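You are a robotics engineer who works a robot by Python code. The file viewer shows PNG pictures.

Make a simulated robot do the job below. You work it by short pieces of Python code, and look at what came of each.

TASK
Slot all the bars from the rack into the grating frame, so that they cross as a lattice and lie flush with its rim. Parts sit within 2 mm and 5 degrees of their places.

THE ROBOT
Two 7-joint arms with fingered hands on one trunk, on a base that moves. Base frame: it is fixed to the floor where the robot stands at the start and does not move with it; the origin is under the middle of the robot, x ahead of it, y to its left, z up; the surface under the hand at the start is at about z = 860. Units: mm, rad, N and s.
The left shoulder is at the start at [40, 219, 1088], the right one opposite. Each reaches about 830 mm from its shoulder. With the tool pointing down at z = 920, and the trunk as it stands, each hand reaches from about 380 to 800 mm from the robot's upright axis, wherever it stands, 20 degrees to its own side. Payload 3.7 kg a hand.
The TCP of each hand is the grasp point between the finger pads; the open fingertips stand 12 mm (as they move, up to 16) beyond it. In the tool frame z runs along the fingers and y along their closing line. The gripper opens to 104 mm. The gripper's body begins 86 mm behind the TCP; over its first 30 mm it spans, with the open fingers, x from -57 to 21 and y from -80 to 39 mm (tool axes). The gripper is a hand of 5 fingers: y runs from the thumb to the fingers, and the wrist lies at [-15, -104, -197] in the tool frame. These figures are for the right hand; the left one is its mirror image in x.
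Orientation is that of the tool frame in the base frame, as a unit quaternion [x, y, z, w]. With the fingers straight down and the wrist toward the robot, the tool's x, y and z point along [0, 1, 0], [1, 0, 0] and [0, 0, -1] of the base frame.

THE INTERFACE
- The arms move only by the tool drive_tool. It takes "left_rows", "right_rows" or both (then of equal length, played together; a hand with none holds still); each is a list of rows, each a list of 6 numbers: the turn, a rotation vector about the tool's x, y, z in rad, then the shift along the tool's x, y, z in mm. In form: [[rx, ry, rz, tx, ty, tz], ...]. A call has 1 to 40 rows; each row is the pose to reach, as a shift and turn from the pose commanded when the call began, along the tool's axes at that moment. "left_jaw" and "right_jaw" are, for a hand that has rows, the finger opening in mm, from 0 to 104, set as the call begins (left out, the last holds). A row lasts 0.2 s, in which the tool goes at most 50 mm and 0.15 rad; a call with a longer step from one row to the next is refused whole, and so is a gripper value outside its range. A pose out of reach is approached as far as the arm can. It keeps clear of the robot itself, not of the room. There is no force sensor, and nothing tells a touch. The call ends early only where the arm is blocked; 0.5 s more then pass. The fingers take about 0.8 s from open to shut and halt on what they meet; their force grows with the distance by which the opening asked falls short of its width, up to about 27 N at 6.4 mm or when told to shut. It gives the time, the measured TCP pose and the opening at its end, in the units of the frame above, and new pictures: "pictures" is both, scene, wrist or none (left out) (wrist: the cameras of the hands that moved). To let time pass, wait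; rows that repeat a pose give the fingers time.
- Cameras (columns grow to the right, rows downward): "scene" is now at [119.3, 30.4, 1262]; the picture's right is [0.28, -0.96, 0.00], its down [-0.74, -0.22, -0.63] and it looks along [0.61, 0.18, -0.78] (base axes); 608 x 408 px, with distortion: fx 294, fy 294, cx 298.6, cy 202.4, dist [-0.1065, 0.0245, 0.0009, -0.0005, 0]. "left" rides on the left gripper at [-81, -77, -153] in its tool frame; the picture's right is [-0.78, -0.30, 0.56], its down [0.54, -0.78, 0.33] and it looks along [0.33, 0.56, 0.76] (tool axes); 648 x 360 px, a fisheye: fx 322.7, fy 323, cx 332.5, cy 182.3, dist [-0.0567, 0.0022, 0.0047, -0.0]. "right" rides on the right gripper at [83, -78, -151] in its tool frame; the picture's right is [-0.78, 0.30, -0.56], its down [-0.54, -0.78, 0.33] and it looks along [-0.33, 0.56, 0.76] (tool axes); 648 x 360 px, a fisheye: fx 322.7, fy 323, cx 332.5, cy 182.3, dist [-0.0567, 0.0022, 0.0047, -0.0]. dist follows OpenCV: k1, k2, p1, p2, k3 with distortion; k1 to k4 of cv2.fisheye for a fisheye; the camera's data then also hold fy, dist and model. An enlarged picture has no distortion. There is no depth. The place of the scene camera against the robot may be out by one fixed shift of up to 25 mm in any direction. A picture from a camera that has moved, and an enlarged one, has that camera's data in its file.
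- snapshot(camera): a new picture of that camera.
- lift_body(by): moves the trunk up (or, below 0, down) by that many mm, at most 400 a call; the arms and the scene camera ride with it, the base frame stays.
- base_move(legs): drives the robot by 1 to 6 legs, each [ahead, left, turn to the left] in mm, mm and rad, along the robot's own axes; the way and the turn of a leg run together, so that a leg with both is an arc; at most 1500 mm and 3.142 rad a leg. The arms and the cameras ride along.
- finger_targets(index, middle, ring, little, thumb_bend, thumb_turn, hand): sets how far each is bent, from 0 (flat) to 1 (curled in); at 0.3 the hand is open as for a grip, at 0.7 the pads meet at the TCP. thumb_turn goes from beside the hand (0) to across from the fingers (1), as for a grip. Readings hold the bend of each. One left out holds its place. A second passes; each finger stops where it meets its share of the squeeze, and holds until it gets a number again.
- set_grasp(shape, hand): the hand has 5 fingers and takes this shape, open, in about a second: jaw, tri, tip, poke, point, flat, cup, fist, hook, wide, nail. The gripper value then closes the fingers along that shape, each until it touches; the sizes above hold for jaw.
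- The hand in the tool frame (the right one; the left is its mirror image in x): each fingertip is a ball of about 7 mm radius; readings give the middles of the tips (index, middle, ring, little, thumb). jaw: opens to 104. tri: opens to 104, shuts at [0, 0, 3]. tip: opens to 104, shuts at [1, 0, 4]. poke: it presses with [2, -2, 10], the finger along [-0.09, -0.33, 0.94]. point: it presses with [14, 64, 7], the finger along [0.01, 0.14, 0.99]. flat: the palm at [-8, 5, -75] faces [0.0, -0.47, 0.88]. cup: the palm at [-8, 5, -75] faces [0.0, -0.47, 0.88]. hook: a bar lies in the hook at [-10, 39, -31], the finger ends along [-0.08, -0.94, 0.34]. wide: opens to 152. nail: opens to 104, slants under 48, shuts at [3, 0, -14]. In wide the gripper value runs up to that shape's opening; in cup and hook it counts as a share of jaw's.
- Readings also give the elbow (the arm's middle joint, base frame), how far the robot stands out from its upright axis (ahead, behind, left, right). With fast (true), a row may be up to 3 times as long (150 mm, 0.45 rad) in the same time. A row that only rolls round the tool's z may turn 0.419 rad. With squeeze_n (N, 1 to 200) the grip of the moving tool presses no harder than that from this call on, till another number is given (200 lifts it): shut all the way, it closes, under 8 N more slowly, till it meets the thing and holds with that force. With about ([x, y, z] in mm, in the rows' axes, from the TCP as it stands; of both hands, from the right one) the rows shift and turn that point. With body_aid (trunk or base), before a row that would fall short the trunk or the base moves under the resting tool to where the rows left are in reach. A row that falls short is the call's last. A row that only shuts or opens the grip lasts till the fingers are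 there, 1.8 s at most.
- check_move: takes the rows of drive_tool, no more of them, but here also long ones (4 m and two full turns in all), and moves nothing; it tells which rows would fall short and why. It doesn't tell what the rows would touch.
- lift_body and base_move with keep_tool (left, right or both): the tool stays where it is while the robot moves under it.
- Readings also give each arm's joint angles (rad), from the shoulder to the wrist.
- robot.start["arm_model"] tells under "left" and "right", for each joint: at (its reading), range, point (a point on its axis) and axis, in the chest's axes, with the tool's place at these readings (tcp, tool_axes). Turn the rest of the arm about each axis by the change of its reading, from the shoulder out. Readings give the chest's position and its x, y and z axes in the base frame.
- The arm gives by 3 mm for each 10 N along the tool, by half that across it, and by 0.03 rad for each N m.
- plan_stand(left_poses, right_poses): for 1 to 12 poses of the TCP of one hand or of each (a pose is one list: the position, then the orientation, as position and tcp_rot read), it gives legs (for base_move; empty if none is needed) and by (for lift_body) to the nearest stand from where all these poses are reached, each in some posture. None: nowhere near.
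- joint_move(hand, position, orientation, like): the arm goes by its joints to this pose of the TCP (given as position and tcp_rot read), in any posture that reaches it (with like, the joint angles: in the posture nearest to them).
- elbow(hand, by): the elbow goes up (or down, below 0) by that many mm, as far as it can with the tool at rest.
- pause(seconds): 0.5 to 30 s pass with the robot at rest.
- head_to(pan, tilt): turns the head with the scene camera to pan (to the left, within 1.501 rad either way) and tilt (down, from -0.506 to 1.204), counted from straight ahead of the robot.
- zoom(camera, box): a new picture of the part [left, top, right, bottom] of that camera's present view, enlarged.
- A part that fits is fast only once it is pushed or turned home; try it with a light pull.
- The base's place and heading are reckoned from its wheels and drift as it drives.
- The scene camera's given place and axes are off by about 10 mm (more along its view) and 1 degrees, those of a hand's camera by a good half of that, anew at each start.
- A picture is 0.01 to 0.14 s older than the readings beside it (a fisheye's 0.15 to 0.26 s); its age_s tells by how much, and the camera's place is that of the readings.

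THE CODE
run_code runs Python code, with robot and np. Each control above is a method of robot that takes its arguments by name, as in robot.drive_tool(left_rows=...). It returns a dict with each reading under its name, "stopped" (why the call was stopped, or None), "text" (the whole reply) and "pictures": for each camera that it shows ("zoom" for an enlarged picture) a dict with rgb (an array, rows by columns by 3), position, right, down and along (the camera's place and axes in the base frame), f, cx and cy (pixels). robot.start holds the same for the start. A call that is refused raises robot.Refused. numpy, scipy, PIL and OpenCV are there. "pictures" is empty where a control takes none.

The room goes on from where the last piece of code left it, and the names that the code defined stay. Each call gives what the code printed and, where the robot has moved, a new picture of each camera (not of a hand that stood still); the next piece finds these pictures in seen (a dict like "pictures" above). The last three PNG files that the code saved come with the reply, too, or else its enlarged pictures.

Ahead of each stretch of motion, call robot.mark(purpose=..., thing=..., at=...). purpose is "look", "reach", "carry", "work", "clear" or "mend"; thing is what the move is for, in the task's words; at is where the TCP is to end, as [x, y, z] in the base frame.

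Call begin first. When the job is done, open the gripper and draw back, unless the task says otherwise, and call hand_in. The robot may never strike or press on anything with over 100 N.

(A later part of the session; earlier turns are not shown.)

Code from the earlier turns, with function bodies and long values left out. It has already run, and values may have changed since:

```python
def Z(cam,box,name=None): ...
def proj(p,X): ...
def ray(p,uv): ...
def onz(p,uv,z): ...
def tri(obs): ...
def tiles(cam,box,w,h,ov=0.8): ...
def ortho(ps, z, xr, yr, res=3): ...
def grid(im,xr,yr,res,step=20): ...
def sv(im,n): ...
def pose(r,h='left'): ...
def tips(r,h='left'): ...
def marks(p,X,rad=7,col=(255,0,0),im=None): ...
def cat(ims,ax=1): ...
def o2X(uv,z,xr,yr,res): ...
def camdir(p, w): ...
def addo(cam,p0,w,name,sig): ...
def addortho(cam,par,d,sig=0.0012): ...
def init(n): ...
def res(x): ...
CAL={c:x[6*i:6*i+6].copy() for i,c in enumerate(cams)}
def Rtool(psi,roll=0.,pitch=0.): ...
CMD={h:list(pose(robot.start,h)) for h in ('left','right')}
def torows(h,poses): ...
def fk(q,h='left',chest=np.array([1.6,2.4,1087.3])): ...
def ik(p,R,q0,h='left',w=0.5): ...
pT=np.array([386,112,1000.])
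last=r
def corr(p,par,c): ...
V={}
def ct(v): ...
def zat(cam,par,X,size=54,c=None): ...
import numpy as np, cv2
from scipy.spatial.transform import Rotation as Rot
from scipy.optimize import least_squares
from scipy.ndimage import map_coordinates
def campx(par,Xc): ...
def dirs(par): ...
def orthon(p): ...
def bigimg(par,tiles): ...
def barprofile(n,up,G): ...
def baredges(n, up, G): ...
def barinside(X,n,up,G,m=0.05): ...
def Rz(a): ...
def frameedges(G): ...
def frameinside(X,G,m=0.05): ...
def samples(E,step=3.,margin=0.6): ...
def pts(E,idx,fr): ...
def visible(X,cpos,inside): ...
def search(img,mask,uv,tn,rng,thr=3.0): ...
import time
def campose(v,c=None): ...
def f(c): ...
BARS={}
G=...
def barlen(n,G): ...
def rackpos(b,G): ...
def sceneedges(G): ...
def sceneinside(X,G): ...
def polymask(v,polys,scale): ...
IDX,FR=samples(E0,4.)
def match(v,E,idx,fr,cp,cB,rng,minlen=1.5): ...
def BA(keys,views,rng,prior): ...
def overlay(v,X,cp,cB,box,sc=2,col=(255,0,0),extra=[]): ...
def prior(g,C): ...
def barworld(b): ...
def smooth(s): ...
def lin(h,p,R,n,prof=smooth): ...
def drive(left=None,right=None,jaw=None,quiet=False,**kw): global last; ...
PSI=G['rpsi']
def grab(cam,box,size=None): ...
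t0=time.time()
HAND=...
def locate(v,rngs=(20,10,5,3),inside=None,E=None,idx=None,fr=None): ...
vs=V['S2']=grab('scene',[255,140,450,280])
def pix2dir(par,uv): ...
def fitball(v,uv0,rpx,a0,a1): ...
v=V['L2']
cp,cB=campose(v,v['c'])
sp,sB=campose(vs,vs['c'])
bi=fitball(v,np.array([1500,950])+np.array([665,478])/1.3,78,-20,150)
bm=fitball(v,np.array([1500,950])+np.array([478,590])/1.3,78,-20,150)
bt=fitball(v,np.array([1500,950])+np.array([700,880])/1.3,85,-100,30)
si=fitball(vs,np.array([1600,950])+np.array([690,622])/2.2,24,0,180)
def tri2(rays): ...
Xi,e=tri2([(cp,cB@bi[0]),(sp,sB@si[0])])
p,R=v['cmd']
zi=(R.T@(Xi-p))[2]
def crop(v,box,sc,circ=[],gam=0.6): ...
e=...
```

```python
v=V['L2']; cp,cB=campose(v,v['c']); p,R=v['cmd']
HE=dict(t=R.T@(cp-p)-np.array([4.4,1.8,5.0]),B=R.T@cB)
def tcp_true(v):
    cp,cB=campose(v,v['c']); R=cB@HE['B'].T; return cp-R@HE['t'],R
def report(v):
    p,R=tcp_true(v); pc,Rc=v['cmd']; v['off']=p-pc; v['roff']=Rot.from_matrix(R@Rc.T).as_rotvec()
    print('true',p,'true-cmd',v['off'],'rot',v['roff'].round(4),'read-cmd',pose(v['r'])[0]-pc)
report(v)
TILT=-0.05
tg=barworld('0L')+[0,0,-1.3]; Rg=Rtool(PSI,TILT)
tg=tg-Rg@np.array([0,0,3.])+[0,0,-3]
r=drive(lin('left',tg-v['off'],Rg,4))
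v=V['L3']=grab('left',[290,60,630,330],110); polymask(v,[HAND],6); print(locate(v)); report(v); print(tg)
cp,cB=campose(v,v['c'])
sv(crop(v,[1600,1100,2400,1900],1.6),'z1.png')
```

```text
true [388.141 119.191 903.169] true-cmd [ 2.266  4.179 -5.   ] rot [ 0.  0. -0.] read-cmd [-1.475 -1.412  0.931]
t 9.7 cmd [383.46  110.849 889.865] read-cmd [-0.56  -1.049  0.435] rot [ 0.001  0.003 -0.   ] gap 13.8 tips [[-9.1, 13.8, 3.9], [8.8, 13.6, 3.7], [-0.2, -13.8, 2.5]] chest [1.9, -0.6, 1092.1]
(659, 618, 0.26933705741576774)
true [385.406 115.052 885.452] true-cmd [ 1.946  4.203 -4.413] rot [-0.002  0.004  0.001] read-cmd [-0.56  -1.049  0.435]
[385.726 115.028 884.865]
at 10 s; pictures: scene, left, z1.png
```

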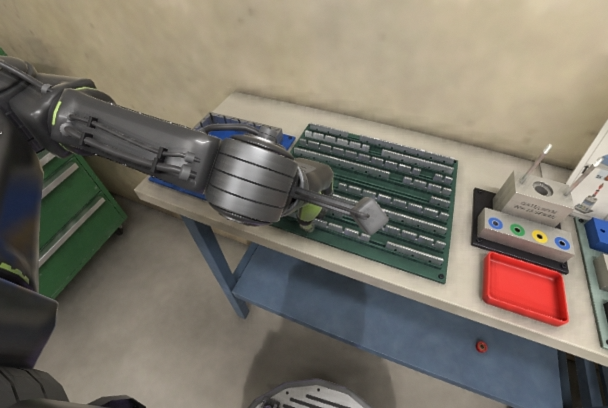

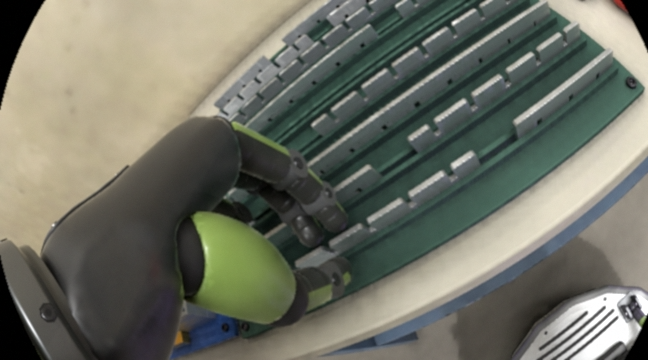

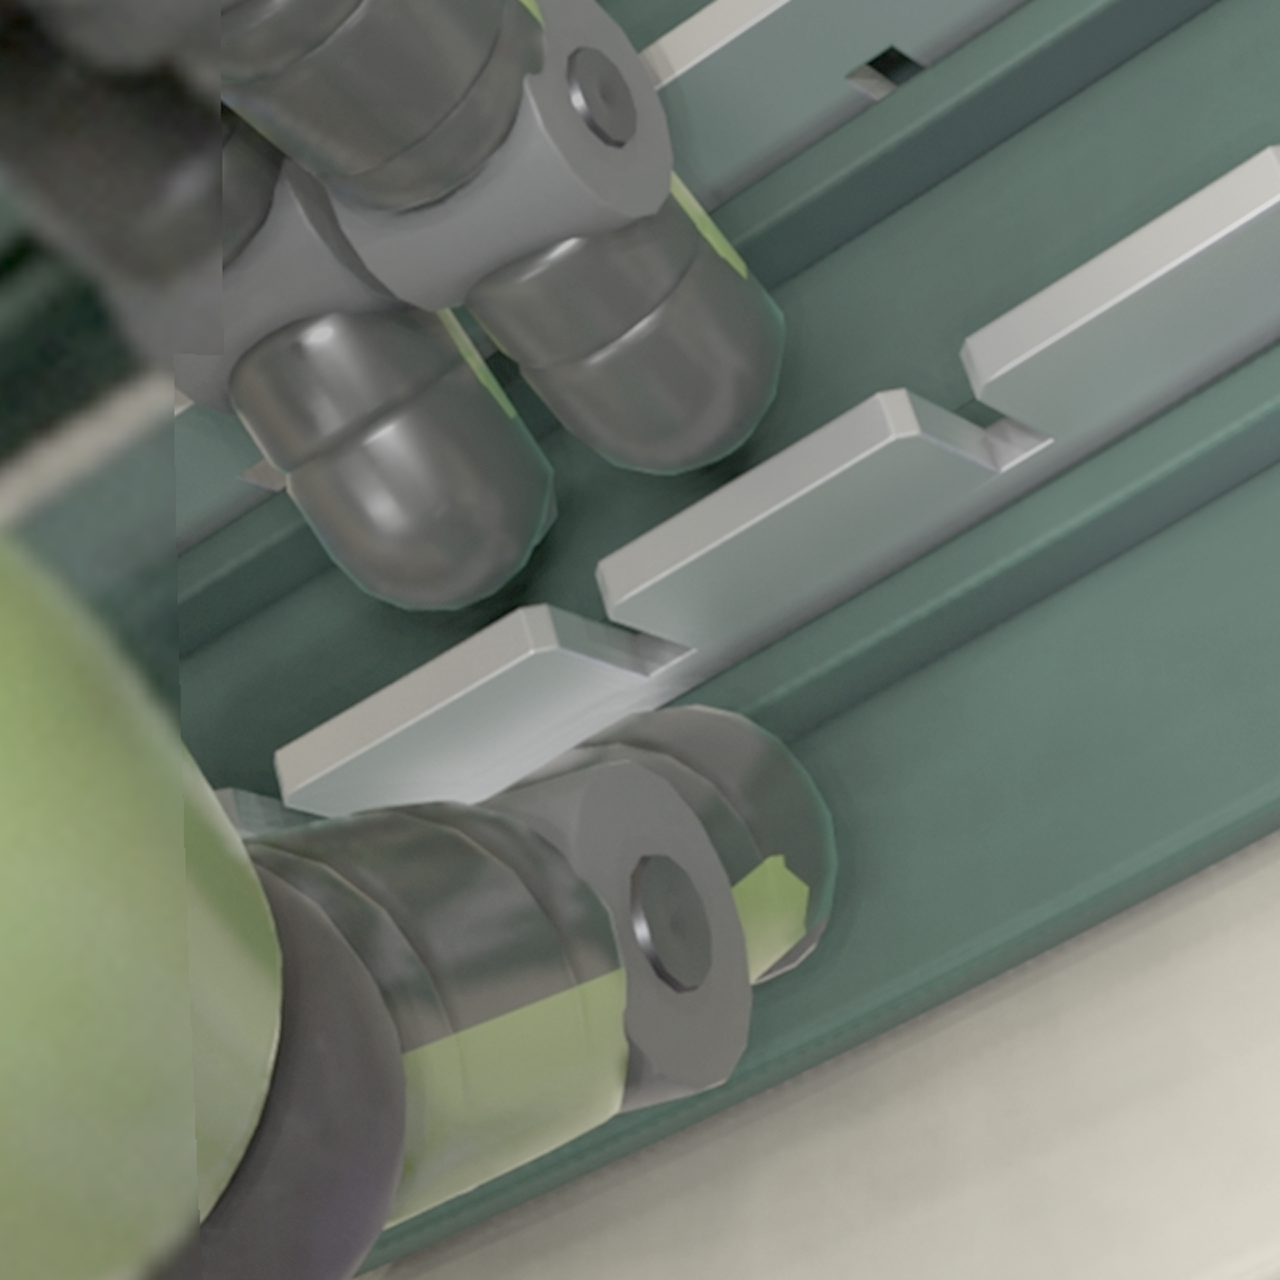

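```python
G.update(p=26.,e=16.,sc=0.,H=19.9)
FE=frameedges(G); FS=samples(FE,2.5)
BE={}
for n in (1,3,5,7,9):
    for up in (True,False):
        E=baredges(n,up,G); BE[n,up]=(E,)+samples(E,2.0)
for b,B in BARS.items(): B['pose']=(barworld(b),Rz(G['rpsi'])); B['where']='rack'
FRAME=[np.array([G['fx'],G['fy'],G['fz']]),Rz(G['fpsi'])]
def inside_all(X,bars,frame=True,rails=True,poses=None):
    ins=np.zeros(X.shape[:-1],bool)
    for b in bars:
        B=BARS[b]; p,R=(poses or {}).get(b,B['pose']); x=(X-p)@R[:,0]; m=np.abs(x)<1.7
        if m.any(): ins[m]|=barinside((X[m]-p)@R,B['n'],B['up'],G)
    if rails:
        Y=(X-[G['rx'],G['ry'],G['rz']])@Rz(G['rpsi']); row=np.round(Y[...,0]/G['rp'])
        ins|=(row>=0)&(row<=8)&(np.abs(Y[...,1])<G['rW']/2+2)&(np.abs(Y[...,0]-row*G['rp'])<5.5)&(Y[...,2]<-G['rail']+0.7)
    if frame:
        Y=(X-FRAME[0])@FRAME[1]; m=(np.abs(Y[...,:2]).max(-1)<G['A']/2)&(Y[...,2]<0); ins[m]|=frameinside(Y[m],G)
    return ins
def worldmodel(bars,frame):
    Es=[];I=[];F_=[];o=0
    for b in bars:
        B=BARS[b]; E,i,f=BE[B['n'],B['up']]; p,R=B['pose']; Es.append(E@R.T+p); I.append(i[::2]+o); F_.append(f[::2]); o+=len(E)
    if frame: Es.append(FE@FRAME[1].T+FRAME[0]); I.append(FS[0]+o); F_.append(FS[1])
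    return np.concatenate(Es),np.concatenate(I),np.concatenate(F_)
def bars_in(w): return [b for b,B in BARS.items() if B['where']==w]
def loc_rack(v,skip=(),rngs=(20,10,5,3)):
    bs=[b for b in bars_in('rack') if b not in skip]; E,i,f=worldmodel(bs,False)
    return locate(v,rngs,lambda Y:inside_all(Y,bars_in('rack')+bars_in('hand')),E,i,f)
def inview(v,X,cp,cB):
    Xc=(X-cp)@cB; uv=campx(v['par'],Xc); H,W=v['mask'].shape
    ok=(uv[:,0]>0)&(uv[:,0]<W-1)&(uv[:,1]>0)&(uv[:,1]<H-1)&(Xc[:,2]>0); ok[ok]=v['mask'][uv[ok,1].astype(int),uv[ok,0].astype(int)]
    return ok
def fitbar(vs_,b,rngs=(16,8,4,3),others=(),prior=(3,3,3,.1,.1,.1),frame=True,rails=True):
    B=BARS[b]; E,idx0,fr0=BE[B['n'],B['up']]; p0,R0=B['pose']; x=np.zeros(6)
    def P(x): return p0+R0@x[:3],R0@Rot.from_rotvec(x[3:]).as_matrix()
    vs_=vs_ if isinstance(vs_,list) else [vs_]
    for k,rng in enumerate(rngs):
        p,R=P(x); vis=[]
        for v in vs_:
            cp,cB=campose(v,v['c']); X=pts(E,idx0,fr0)@R.T+p; ok=inview(v,X,cp,cB)
            ok[ok]=visible(X[ok],cp,lambda Y:inside_all(Y,[b]+list(others),frame,rails,{b:(p,R)})); vis.append(ok)
        for it in range(2):
            p,R=P(x); M=[]
            for v,ok in zip(vs_,vis):
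                cp,cB=campose(v,v['c']); i2,f2,m,n=match(v,E@R.T+p,idx0[ok],fr0[ok],cp,cB,rng*(0.5 if v['cam']=='scene' and rng>5 else 1)); M.append((v,cp,cB,pts(E,i2,f2),m,n))
            sg=max(rng/4,0.8)
            def f(x):
                p,R=P(x); e=np.concatenate([((campx(v['par'],(X@R.T+p-cp)@cB)-m)*n).sum(1) for v,cp,cB,X,m,n in M])
                return np.concatenate([np.sign(e)*np.sqrt(np.log1p((e/sg)**2)),x/np.array(prior)])
            s=least_squares(f,x,x_scale=[1,1,1,.01,.01,.01]); x=s.x
    B['pose']=P(x); p,R=B['pose']
    for v,ok in zip(vs_,vis): v['XB']=pts(E,idx0[ok],fr0[ok])@R.T+p
    e=np.sqrt(np.expm1(s.fun[:-6]**2))*sg
    return x,int(sum(o.sum() for o in vis)),len(e),round(float(np.median(e)),2),round(float((e<1.5).sum()/sum(o.sum() for o in vis)),2)
def inhand(v,b):
    p,R=tcp_true(v); pb,Rb=BARS[b]['pose']; return R.T@(pb-p),R.T@Rb
def hold(n=1): return [(CMD['left'][0].copy(),CMD['left'][1].copy())]*n
robot.mark(purpose='reach',thing='first top-notched bar in the rack',at=list(map(float,CMD['left'][0])))
r=drive(hold(1),jaw=0,squeeze_n=12)
v=V['L4']=grab('left',[290,60,630,330],110)
HANDC=[(0,190),(190,112),(232,112),(300,148),(330,182),(352,222),(352,238),(342,245),(332,245),(327,256),(306,256),(275,222),(270,248),(296,262),(325,246),(342,243),(354,255),(353,280),(335,295),(305,320),(285,336),(230,325),(190,310),(190,360),(0,360)]
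polymask(v,[HANDC],6); print(loc_rack(v,['0L'])); report(v)
print(fitbar(v,'0L',others=['1L','0R','1R'])); print(inhand(v,'0L'))
cp,cB=campose(v,v['c']); sv(overlay(v,v['XB'],cp,cB,[1650,850,2950,1850],1.1),'z1.png')
```

```text
t 10.8 cmd [383.46  110.849 889.865] read-cmd [ 0.24  -0.649 -1.065] rot [-0.001  0.003 -0.001] gap 0.0 tips [[-8.4, 6.4, 4.2], [9.3, 5.8, 3.7], [-0.4, -6.8, 2.6]] chest [2.4, -0.7, 1092.0]
(439, 223, 0.4310292695125784)
true [385.618 114.579 890.819] true-cmd [2.158 3.73  0.953] rot [0.002 0.04  0.001] read-cmd [ 0.24  -0.649 -1.065]
(array([-2.121, -0.065,  5.279,  0.002, -0.103,  0.001]), 147, 130, 0.48, 0.84)
(array([ 0.394, -1.905, -0.65 ]), array([[-0.   ,  1.   , -0.004],
       [ 0.996, -0.   , -0.092],
       [-0.092, -0.004, -0.996]]))
at 11 s; pictures: scene, left, z1.png
```

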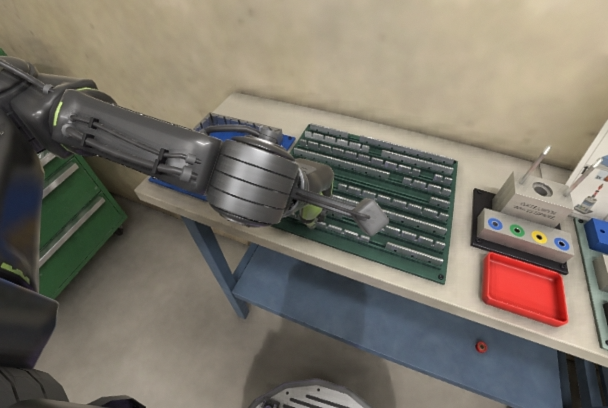

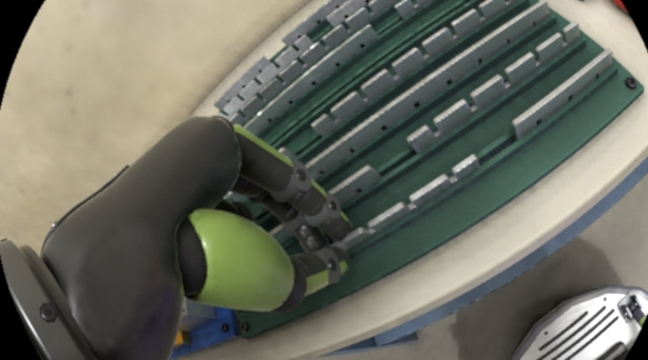

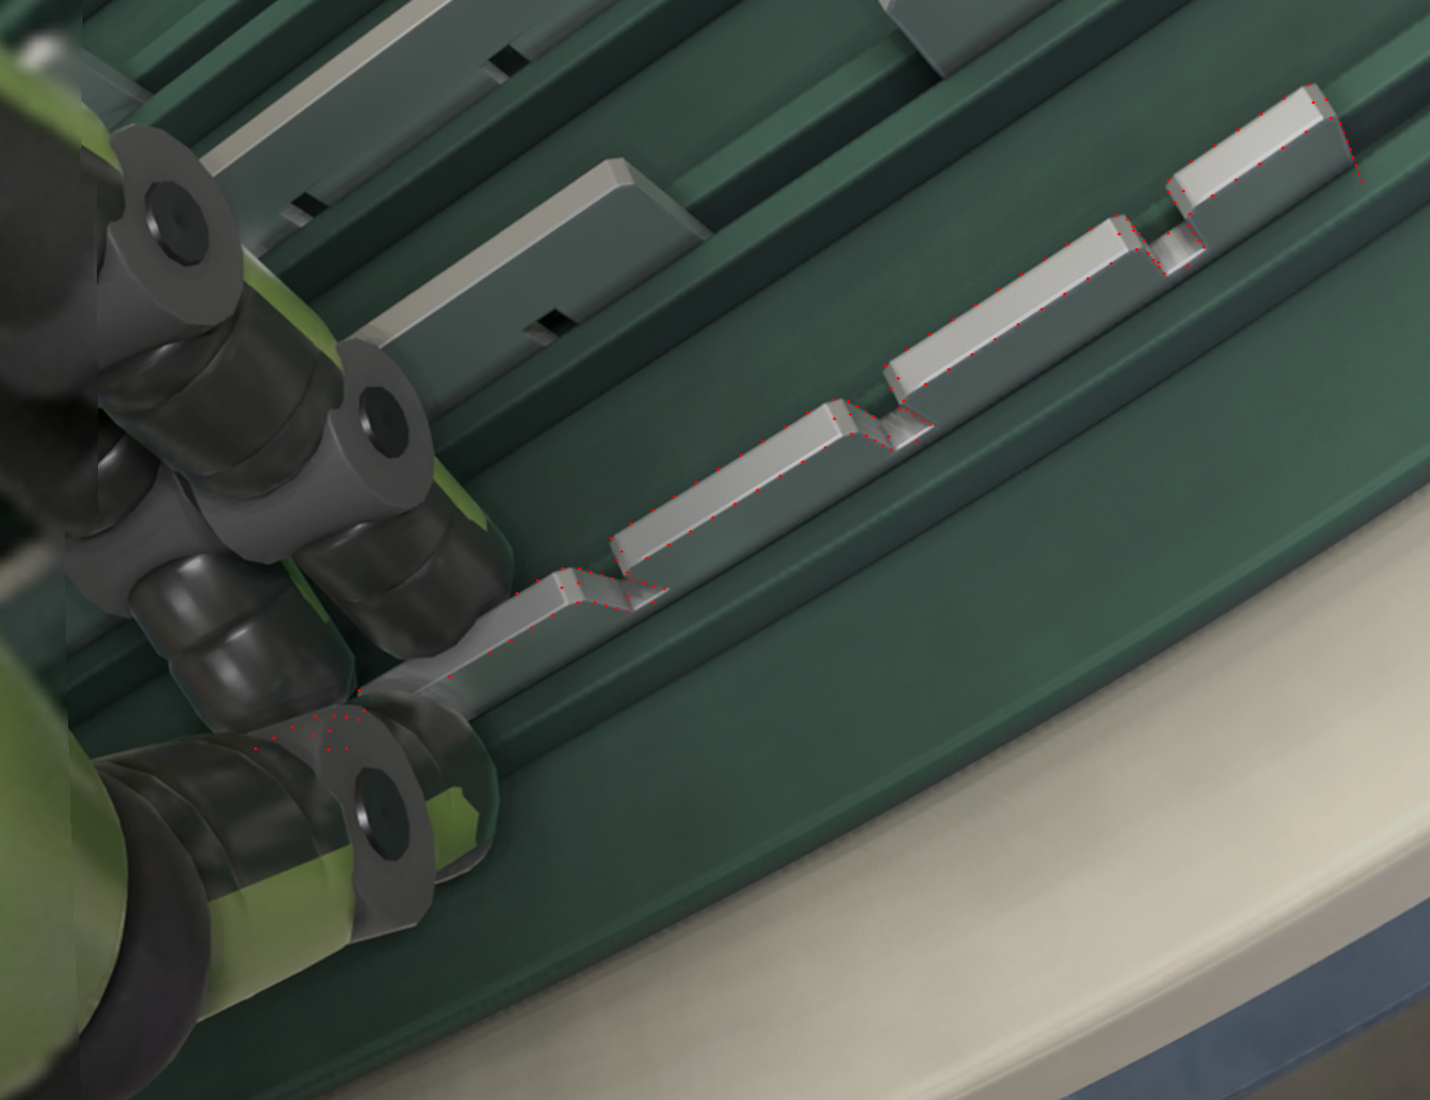

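```python
def locate(v,rngs,inside,E,idx,fr,starts=6):
    cp,cB=campose(v,v['c']); X=pts(E,idx,fr); ok=inview(v,X,cp,cB)
    ok[ok]=visible(X[ok],cp,inside); idx=idx[ok]; fr=fr[ok]; c0=v['c'].copy(); best=None
    rg_=np.random.default_rng(1)
    for st in range(starts):
        c=c0.copy()
        if st: c[:3]+=rg_.normal(size=3)*[1.3,1.3,0.8]
        for rng in rngs:
            for it in range(2):
                cp,cB=campose(v,c); i2,f2,m,n=match(v,E,idx,fr,cp,cB,rng); X=pts(E,i2,f2); sg=max(rng/4,0.8)
                def f(c):
                    cp,cB=campose(v,c); e=((campx(v['par'],(X-cp)@cB)-m)*n).sum(1)
                    return np.concatenate([np.sign(e)*np.sqrt(np.log1p((e/sg)**2)),(c-c0)/[2,2,2,.004,.004,.004]*(1 if rng>4 else 0.3)])
                s=least_squares(f,c,x_scale=[1,1,1,.004,.004,.004],max_nfev=12); c=s.x
        e=np.sqrt(np.expm1(s.fun[:-6]**2))*sg; q=(e<1.5).sum()/len(idx)
        if best is None or q>best[0]: best=(q,c,X,float(np.median(e)))
        if q>0.72: break
    v['c']=best[1]; v['X']=best[2]
    if best[0]>0.6: CAL[v['cam']]=best[1].copy()
    return len(idx),round(float(best[0]),2),round(best[3],2),st
v=V['L4']; v['c']=V['L3']['c'].copy(); print(loc_rack(v,['0L'],(14,7,3))); report(v)
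BARS['0L']['pose']=(barworld('0L'),Rz(G['rpsi']))
print(fitbar(v,'0L',others=['1L','0R','1R'])); print(inhand(v,'0L'))
print([V[k]['c'] for k in ('L1','L2','L3','L4')])
cp,cB=campose(v,v['c'])
bi=fitball(v,np.array([1650,850])+np.array([425,580])/1.1,78,-30,0)
sv(crop(v,[1750,1200,2250,1700],2.6),'z1.png')
print(last['left_bend'],last['left_fingertips'])
```

```text
(425, 0.93, 0.26, 0)
true [385.342 114.673 885.505] true-cmd [ 1.882  3.824 -4.361] rot [-0.002  0.003  0.   ] read-cmd [ 0.24  -0.649 -1.065]
(array([ 0.108,  0.048,  0.789, -0.007,  0.156, -0.004]), 144, 68, 0.21, 0.39)
(array([ 0.438,  0.67 , -1.424]), array([[-0.005,  1.   ,  0.004],
       [ 0.979,  0.004,  0.202],
       [ 0.202,  0.005, -0.979]]))
[array([ 1.246,  1.057, 14.347, -0.002, -0.009,  0.005]), array([ 3.229, -0.364, 16.325, -0.003, -0.01 ,  0.005]), array([ 3.08 ,  1.218, 15.423, -0.003, -0.005,  0.003]), array([ 2.57 ,  1.834, 14.33 , -0.003, -0.006,  0.004])]
[0.69, 0.7, 0.96, 0.97, 0.71, 1.0] [[-8.4, 6.4, 4.2], [9.3, 5.8, 3.7], [24.8, -7.2, -56.8], [35.4, -8.3, -62.7], [-0.4, -6.8, 2.6]]
at 11 s; pictures: z1.png
```

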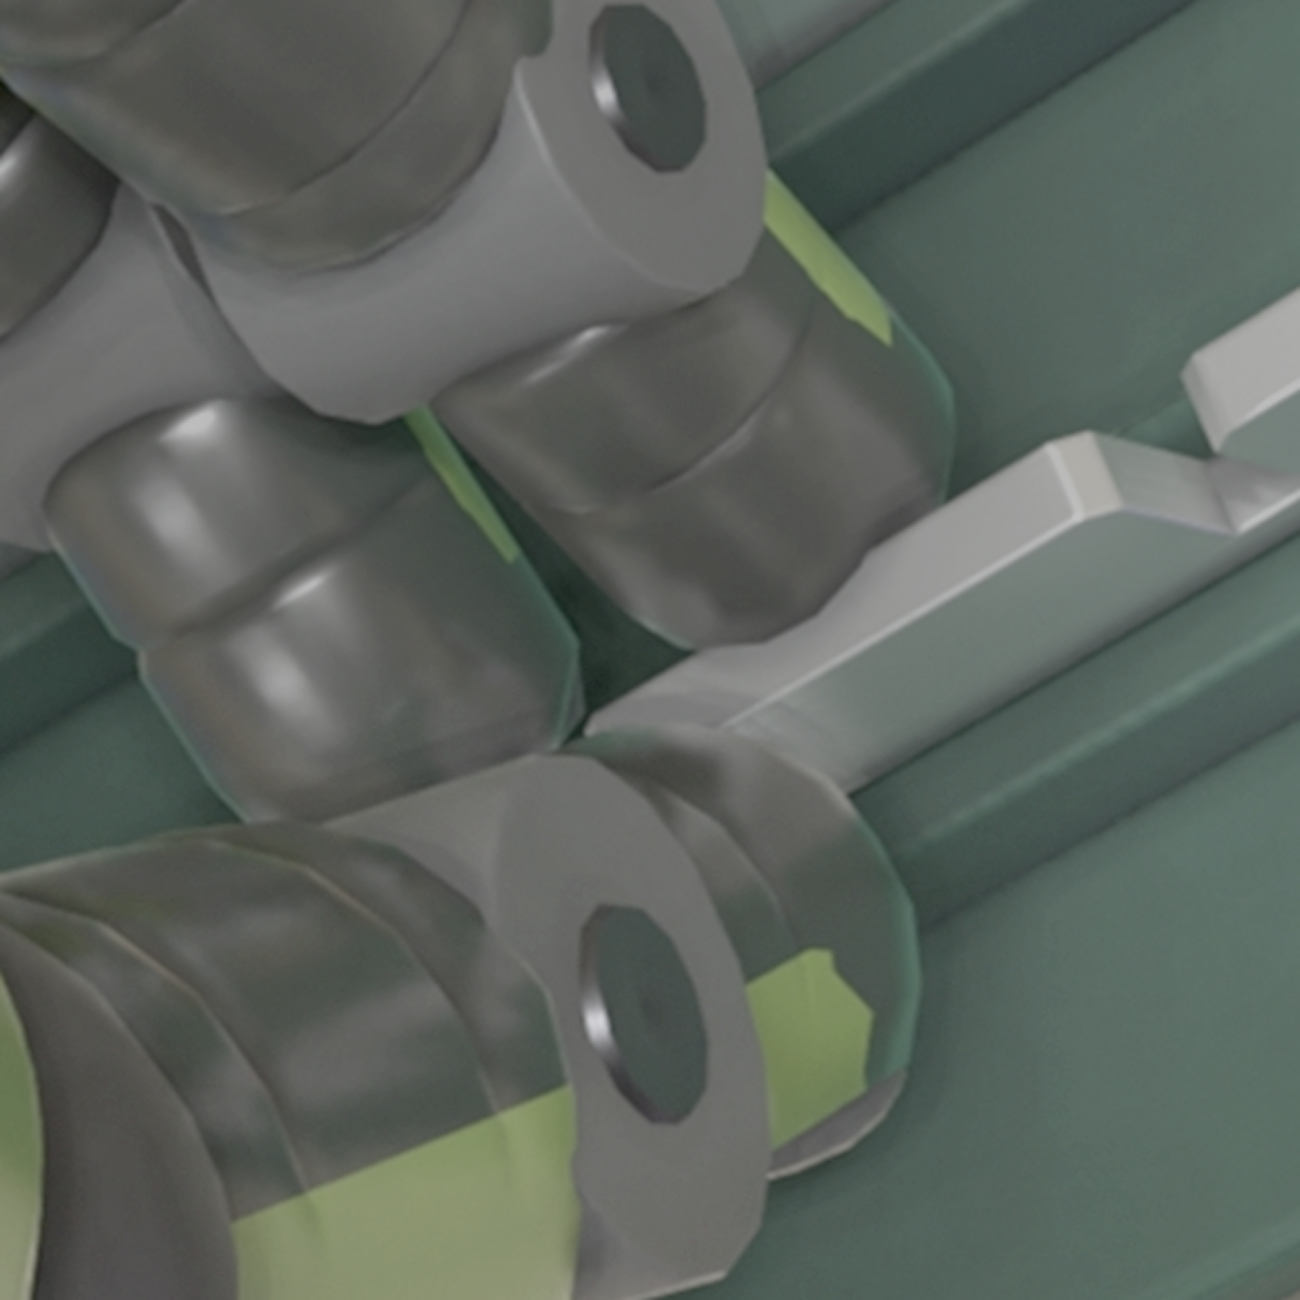

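```python
def fitbar_ms(vs_,b,starts=8,good=0.72,sig=(1.2,0.8,1.0,0.005,0.07,0.008),**kw):
    p0,R0=BARS[b]['pose']; best=None; rg_=np.random.default_rng(2)
    for st in range(starts):
        x=rg_.normal(size=6)*sig*(st>0)
        BARS[b]['pose']=(p0+R0@x[:3],R0@Rot.from_rotvec(x[3:]).as_matrix())
        o=fitbar(vs_,b,**kw)
        if best is None or o[-1]>best[0][-1]: best=(o,BARS[b]['pose'],[v['XB'] for v in (vs_ if isinstance(vs_,list) else [vs_])])
        if o[-1]>good: break
    BARS[b]['pose']=best[1]
    for v,X in zip(vs_ if isinstance(vs_,list) else [vs_],best[2]): v['XB']=X
    return best[0][1:],st
BARS['0L']['pose']=(barworld('0L'),Rz(G['rpsi']))
print(fitbar_ms(v,'0L',starts=20,others=['1L','0R','1R'])); print(inhand(v,'0L'))
pb,Rb=BARS['0L']['pose']; print(Rz(G['rpsi']).T@(pb-barworld('0L')),Rot.from_matrix(Rz(G['rpsi']).T@Rb).as_rotvec())
def back(uv): 
    return Rb.T@(cp-pb),Rb.T@cB@pix2dir(v['par'],np.array([1750,1200])+np.array(uv)/2.6)[0]
for uv in [(590,728),(712,651),(815,615),(868,555),(1050,440)]:
    o,d=back(uv); print(uv,o+d*(0-o[2])/d[2])
o,d=back((760,455)); print('index centre ray',[o+d*(z-o[2])/d[2] for z in (2,0,-2,-4)])
o,d=back((648,88)); print('index axle ray',[o+d*(z-o[2])/d[2] for z in (16,14,12,10)])
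vs=V['S4']=grab('scene',[255,140,450,280]); polymask(vs,[[(250,140),(335,140),(335,175),(395,185),(395,240),(335,215),(320,235),(295,235),(250,215)]],6)
print(loc_rack(vs,['0L'],(8,4,3)))
sv(crop(vs,[1650,1150,2150,1500],2.6),'z1.png')
```

```text
((144, 130, 0.48, 0.85), 8)
(array([ 0.393, -1.909, -0.659]), array([[-0.   ,  1.   , -0.004],
       [ 0.996, -0.   , -0.092],
       [-0.092, -0.004, -0.996]]))
[-2.432 -0.001 -0.098] [ 0.002 -0.14   0.001]
(590, 728) [ 1.119 -2.679  0.   ]
(712, 651) [ 1.271 -8.28   0.   ]
(815, 615) [  0.457 -12.474   0.   ]
(868, 555) [  1.354 -15.2     0.   ]
(1050, 440) [  1.501 -23.06    0.   ]
index centre ray [array([  5.828, -13.801,   2.   ]), array([  6.661, -12.873,   0.   ]), array([  7.494, -11.944,  -2.   ]), array([  8.328, -11.015,  -4.   ])]
index axle ray [array([ 12.915, -21.599,  16.   ]), array([ 13.942, -20.689,  14.   ]), array([ 14.969, -19.78 ,  12.   ]), array([ 15.996, -18.87 ,  10.   ])]
(807, 0.95, 0.23, 0)
at 11 s; pictures: z1.png
```

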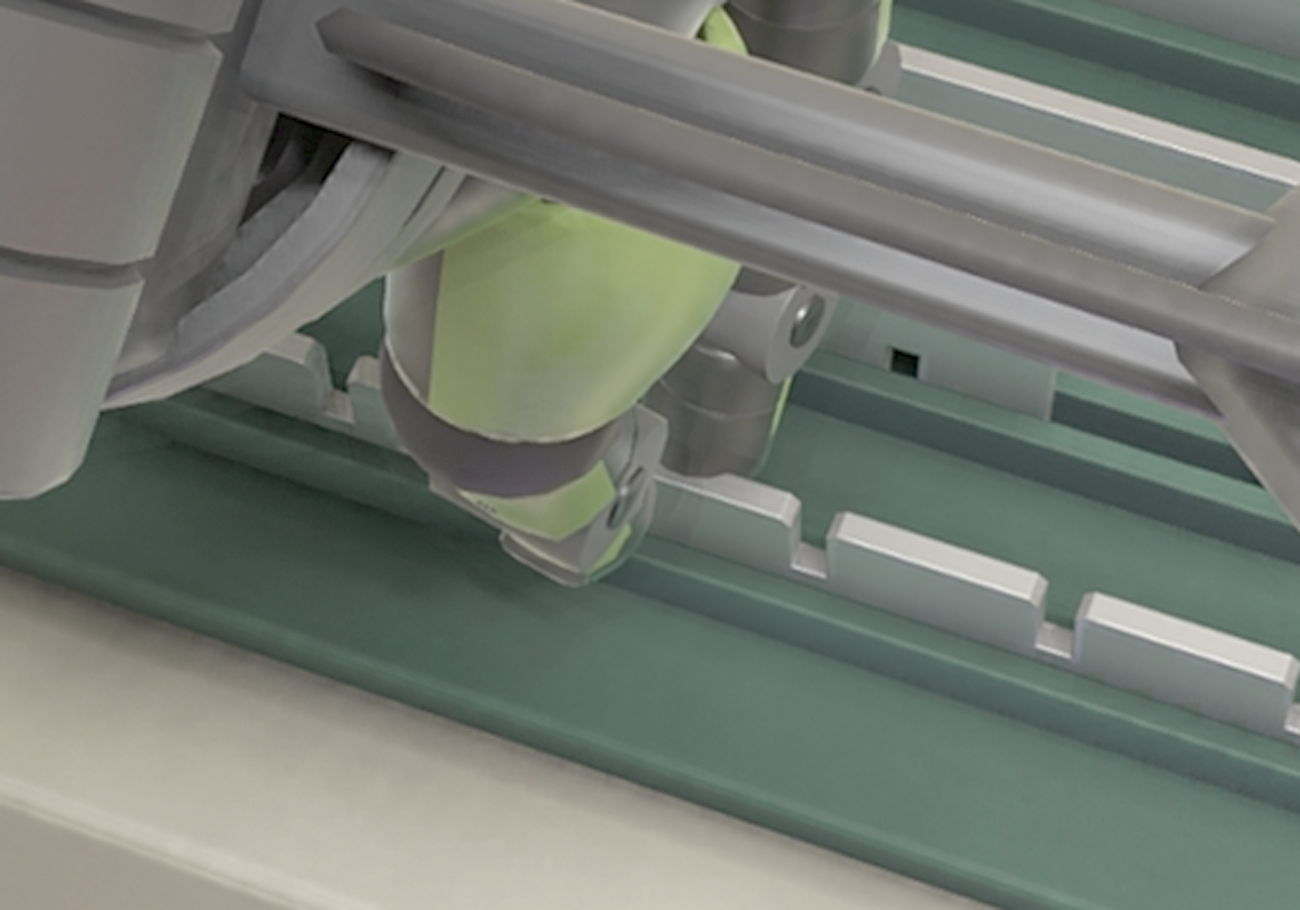

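```python
sp,sB=campose(vs,vs['c']); pt_,Rt_=tcp_true(v)
for a,b in [((648,88),(806,320)),((645,1013),(623,492))]:
    X,e=tri2([(cp,cB@pix2dir(v['par'],np.array([1750,1200])+np.array(a)/2.6)[0]),(sp,sB@pix2dir(vs['par'],np.array([1650,1150])+np.array(b)/2.6)[0])]); print(Rt_.T@(X-pt_),Rb.T@(X-pb),e)
for uv in [(660,468),(700,478),(745,474),(790,492),(845,513)]:
    o=Rb.T@(sp-pb); d=Rb.T@sB@pix2dir(vs['par'],np.array([1650,1150])+np.array(uv)/2.6)[0]; print(uv,o+d*(0-o[2])/d[2])
o=Rb.T@(sp-pb); d=Rb.T@sB@pix2dir(vs['par'],np.array([1650,1150])+np.array((710,440))/2.6)[0]; print([o+d*(z-o[2])/d[2] for z in (2,0,-2,-4)])
sv(cat([crop(vs,[1850,1230,2010,1390],6),crop(V['S2'],[1850,1140,2010,1300],6)]),'z1.png')
```

```text
[-19.896  11.056 -14.603] [ 14.197 -20.234  12.775] [0.33336043659266773, 0.3333604365926134]
[-12.036 -19.419 -21.325] [-15.533 -12.343  22.237] [0.5880016745024226, 0.5880016745022746]
(660, 468) [-0.462 -9.936  0.   ]
(700, 478) [ -0.138 -14.106   0.   ]
(745, 474) [  1.846 -18.188   0.   ]
(790, 492) [  1.486 -23.112   0.   ]
(845, 513) [  1.155 -29.056   0.   ]
[array([  3.269, -13.937,   2.   ]), array([  4.268, -13.549,   0.   ]), array([  5.267, -13.161,  -2.   ]), array([  6.266, -12.774,  -4.   ])]
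at 11 s; pictures: z1.png
```

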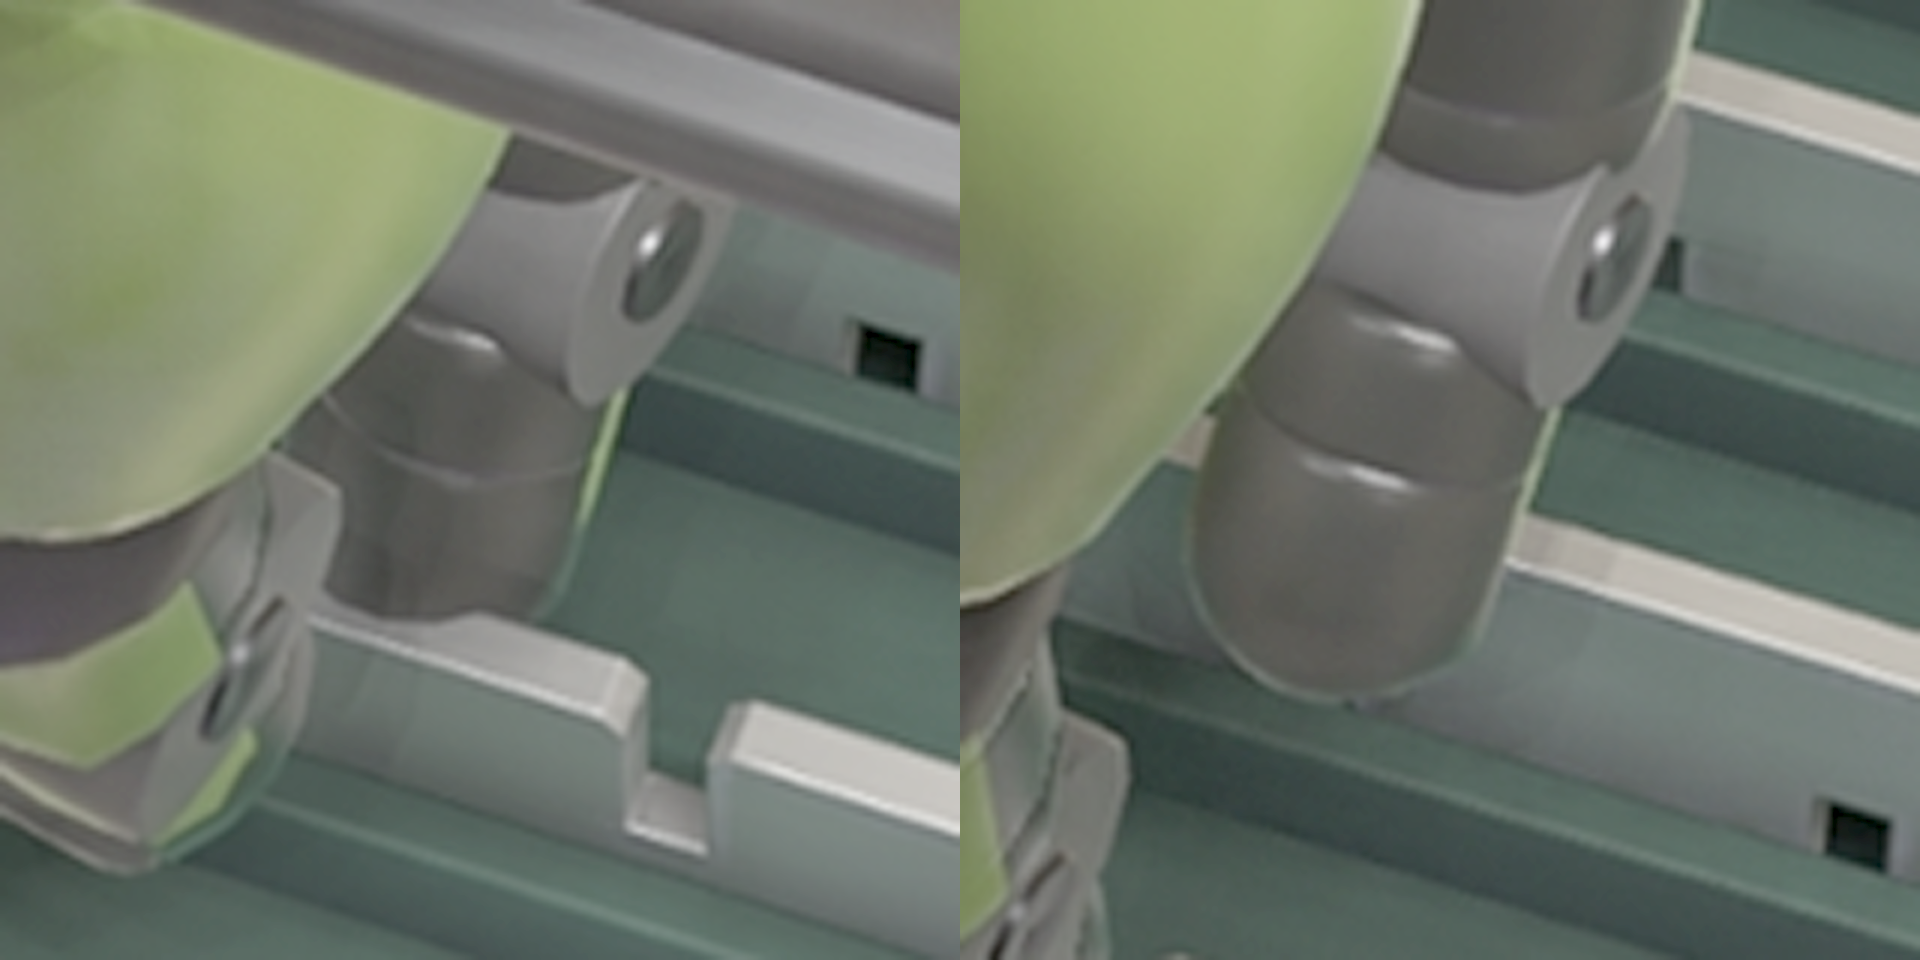

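```python
HE['t']=HE['t']-np.array([-3.1,-1.7,-3.5]); report(v); print(HE['t'])
TILT=-0.08
def grip_pose(b,depth=4.8,tilt=None,dv=0.):
    Rg=Rtool(PSI,TILT if tilt is None else tilt)
    return barworld(b)+Rz(PSI)@np.array([0,dv,-depth])-Rg@np.array([0,0,3.4]),Rg
tg,Rg=grip_pose('0L'); print(tg, tg-tcp_true(v)[0])
robot.mark(purpose='mend',thing='grip on the first bar',at=list(map(float,tg-v['off'])))
r=drive(hold(1)+lin('left',tg-v['off'],Rg,3),jaw=10)
HAND=[(0,190),(190,108),(235,110),(302,146),(335,182),(354,220),(354,240),(354,255),(358,262),(356,288),(335,302),(305,324),(285,338),(230,327),(190,312),(190,360),(0,360)]
def lookrack(skip=(),box=[300,40,630,300]):
    v=grab('left',box,110); polymask(v,[HAND],6); print('loc',loc_rack(v,skip,(14,7,3))); report(v); return v
v=V['L5']=lookrack(['0L'])
BARS['0L']['pose']=(barworld('0L'),Rz(G['rpsi']))
def rackrel(b):
    pb,Rb=BARS[b]['pose']; print('bar vs its rack place',Rz(G['rpsi']).T@(pb-barworld(b)),Rot.from_matrix(Rz(G['rpsi']).T@Rb).as_rotvec())
print(fitbar_ms(v,'0L',starts=20,others=['1L','0R','1R'])); rackrel('0L')
```

```text
true [383.155 111.799 888.926] true-cmd [-0.305  0.95  -0.939] rot [-0.002  0.003  0.   ] read-cmd [ 0.24  -0.649 -1.065]
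[ -79.363  -69.299 -140.511]
[385.605 115.041 884.758] [ 2.45   3.241 -4.168]
t 12.6 cmd [385.91  114.09  885.697] read-cmd [-0.91   2.31  -0.097] rot [-0.001  0.004 -0.003] gap 10.0 tips [[-8.2, 13.2, 4.5], [9.0, 12.4, 4.6], [-0.2, -12.5, 3.4]] chest [1.9, -0.7, 1092.0]
loc (473, 0.4, 0.31, 5)
true [381.567 116.003 884.993] true-cmd [-4.343  1.913 -0.704] rot [-0.001  0.004 -0.001] read-cmd [-0.91   2.31  -0.097]
((128, 59, 0.23, 0.41), 19)
bar vs its rack place [-1.436  0.027 -1.057] [-0.034 -0.069 -0.019]
at 13 s; pictures: scene, left, 260_zoom.png, 261_zoom.png, 262_zoom.png
```

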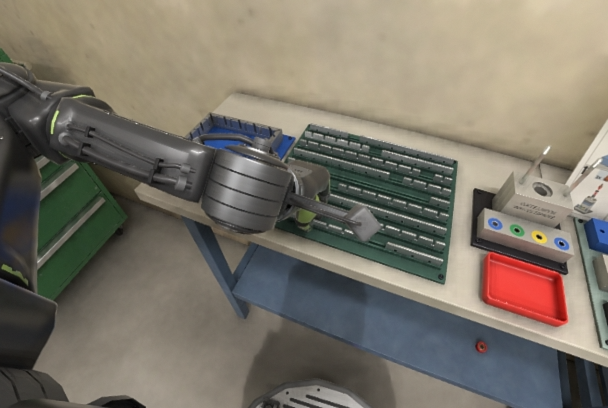

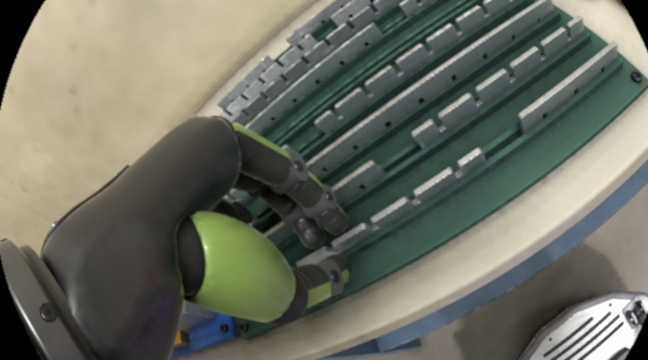

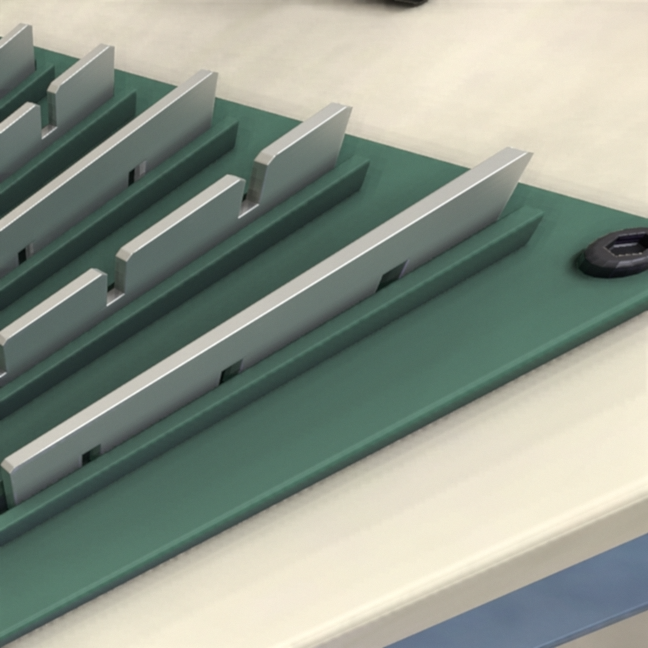

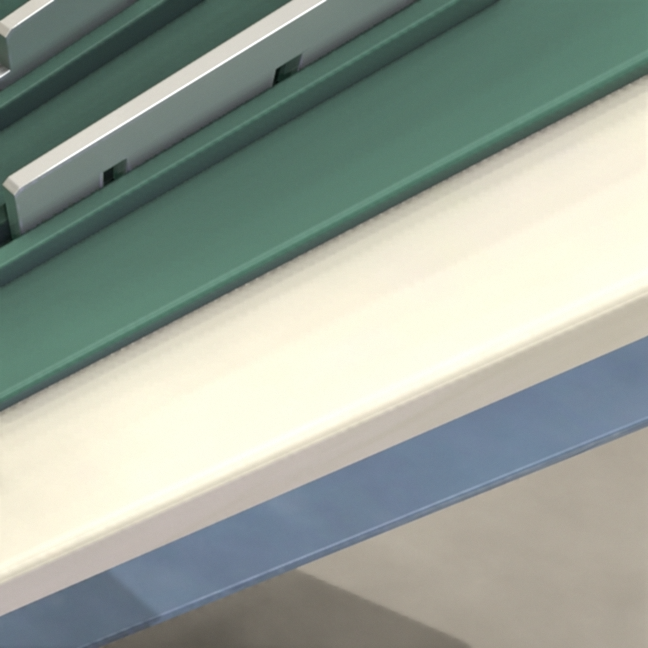

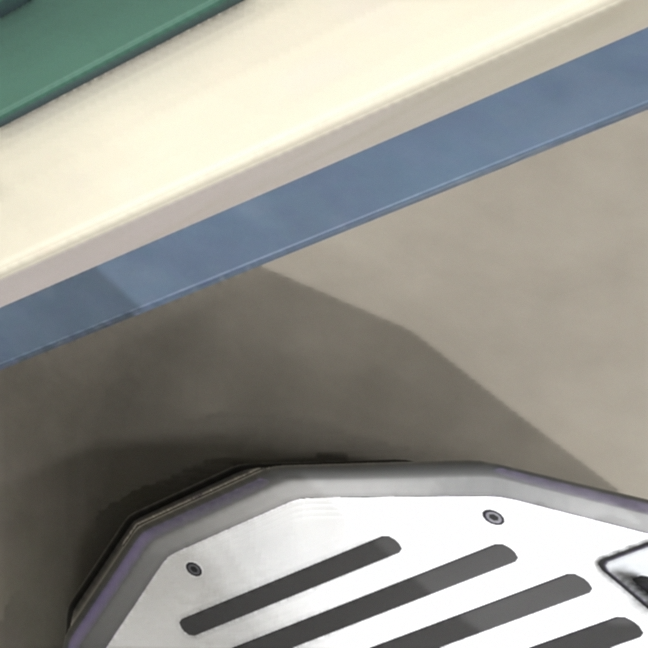

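```python
def setcam(v,cp,cB):
    B=orthon(v['par']); v['c']=np.concatenate([B.T@(cp-v['par']['position']),Rot.from_matrix(B.T@cB).as_rotvec()])
def grads(v):
    if 'gx' not in v:
        im=cv2.resize(v['img'],None,fx=.5,fy=.5,interpolation=cv2.INTER_AREA).astype(np.float32); im=cv2.GaussianBlur(np.sqrt(im+10)*20,(0,0),1.1)
        gx=cv2.Sobel(im,cv2.CV_32F,1,0)/8; gy=cv2.Sobel(im,cv2.CV_32F,0,1)/8; m=v['mask'][::2,::2]
        v['gx']=np.stack([(gx*gx).sum(2),(gx*gy).sum(2),(gy*gy).sum(2)],-1)*m[...,None]
    return v['gx']
def escore(v,Xc,n):
    g=grads(v); uv=np.round((campx(v['par'],Xc)-.5)/2).astype(int); u=np.clip(uv[...,0],0,g.shape[1]-1); w=np.clip(uv[...,1],0,g.shape[0]-1); t=g[w,u]
    e=t[...,0]*n[:,0]**2+2*t[...,1]*n[:,0]*n[:,1]+t[...,2]*n[:,1]**2; tot=t[...,0]+t[...,2]+1e-6
    e=np.sqrt(np.clip(e,0,None))*(e/tot)**2
    return (e/(e+6)).mean(-1)
def normals(v,E,idx,fr,cp,cB):
    X=pts(E,idx,fr); T=E[idx,1]-E[idx,0]; T/=np.linalg.norm(T,axis=1)[:,None]
    tn=campx(v['par'],(X+0.2*T-cp)@cB)-campx(v['par'],(X-cp)@cB); tn/=np.linalg.norm(tn,axis=1)[:,None]+1e-9
    return X,np.stack([-tn[:,1],tn[:,0]],1)
def locate(v,rngs,inside,E,idx,fr,span=4.):
    cp,cB=campose(v,v['c']); X=pts(E,idx,fr); ok=inview(v,X,cp,cB)
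    ok[ok]=visible(X[ok],cp,inside); idx=idx[ok]; fr=fr[ok]; c0=v['c'].copy(); best=None
    st=max(1,len(idx)//300); X,n=normals(v,E,idx[::st],fr[::st],cp,cB); Xc=(X-cp)@cB
    g=np.arange(-span,span+.01,0.33); D=np.array([(a,b,c) for a in g for b in g for c in (-2,-1,0,1,2)])
    sc=np.concatenate([escore(v,Xc[None]-D[i:i+500,None],n) for i in range(0,len(D),500)]); order=np.argsort(-sc); tried=[]
    for j in order[:400]:
        if any(np.linalg.norm(D[j]-t)<1.3 for t in tried): continue
        tried.append(D[j]); c=c0.copy(); c[:3]+=Rot.from_rotvec(c0[3:]).apply(D[j])
        for rng in (7,4,3):
            for it in range(2):
                cp,cB=campose(v,c); i2,f2,m,n=match(v,E,idx,fr,cp,cB,rng); X=pts(E,i2,f2); sg=max(rng/4,0.8)
                def f(c):
                    cp,cB=campose(v,c); e=((campx(v['par'],(X-cp)@cB)-m)*n).sum(1)
                    return np.concatenate([np.sign(e)*np.sqrt(np.log1p((e/sg)**2)),(c-c0)/[3,3,3,.006,.006,.006]])
                s=least_squares(f,c,x_scale=[1,1,1,.004,.004,.004],max_nfev=12); c=s.x
        e=np.sqrt(np.expm1(s.fun[:-6]**2))*sg; q=(e<1.5).sum()/len(idx)
        if best is None or q>best[0]: best=(q,c,X,float(np.median(e)))
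        if q>0.72 or len(tried)>=6: break
    v['c']=best[1]; v['X']=best[2]; v['q']=best[0]
    return len(idx),round(float(best[0]),2),round(best[3],2),len(tried)
def fitbar_ms(v,b,good=0.72,others=(),span=(3.,2.,2.,0.16),nmax=8,**kw):
    B=BARS[b]; E,idx,fr=BE[B['n'],B['up']]; p0,R0=B['pose']; cp,cB=campose(v,v['c'])
    X=pts(E,idx,fr)@R0.T+p0; ok=inview(v,X,cp,cB); ok[ok]=visible(X[ok],cp,lambda Y:inside_all(Y,[b]+list(others)))
    st=max(1,ok.sum()//200); i2=idx[ok][::st]; f2=fr[ok][::st]; X,n=normals(v,E@R0.T+p0,i2,f2,cp,cB); Xl=pts(E,i2,f2)
    D=np.array([(a,b_,c) for a in np.arange(-span[0],span[0]+.01,.33) for b_ in np.arange(-span[1],span[1]+.01,.5) for c in np.arange(-span[2],span[2]+.01,1.)]); C=[]
    for ro in np.arange(-span[3],span[3]+.001,0.04):
        for ya in ((-0.012,0,0.012) if B['n']>1 else (0,)):
            R=R0@Rot.from_rotvec([0,ro,ya]).as_matrix(); sc=escore(v,((Xl@R.T+p0-cp)@cB)[None]+(D@R0.T@cB)[:,None],n); j=sc.argmax(); C.append((sc[j],p0+R0@D[j],R))
    C.sort(key=lambda c:-c[0]); best=None
    for k,(s_,p,R) in enumerate(C[:nmax]):
        B['pose']=(p,R); o=fitbar(v,b,rngs=(7,4,3),others=others,**kw)
        if best is None or o[-1]>best[0][-1]: best=(o,B['pose'],v['XB'])
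        if o[-1]>good: break
    B['pose']=best[1]; v['XB']=best[2]; B['q']=best[0][-1]
    return best[0][1:],k
OFF=[V['L4']['off'].copy(),V['L4']['roff'].copy()]
def initcam(v):
    p,R=v['cmd']; R=Rot.from_rotvec(OFF[1]).as_matrix()@R; setcam(v,p+OFF[0]+R@HE['t'],R@HE['B'])
def lookrack(skip=(),box=[300,40,630,300]):
    v=grab('left',box,110); polymask(v,[HAND],6); initcam(v); print('loc',loc_rack(v,skip)); report(v); return v
t0=time.time()
v=V['L5']; initcam(v); print(loc_rack(v,['0L'])); report(v); print(time.time()-t0)
BARS['0L']['pose']=(barworld('0L'),Rz(G['rpsi']))
print(fitbar_ms(v,'0L',others=['1L','0R','1R'])); rackrel('0L'); print(time.time()-t0, tg)
cp,cB=campose(v,v['c']); sv(overlay(v,v['XB'],cp,cB,[1650,850,2950,1850],0.7),'z1.png')
```

```text
(503, 0.91, 0.33, 1)
true [384.601 115.619 885.083] true-cmd [-1.308  1.529 -0.614] rot [-0.001  0.004 -0.001] read-cmd [-0.91   2.31  -0.097]
1.350687026977539
((133, 131, 0.53, 0.92), 0)
bar vs its rack place [-2.226 -0.025 -0.076] [ 0.002 -0.129  0.002]
2.3191704750061035 [385.605 115.041 884.758]
at 13 s; pictures: z1.png
```

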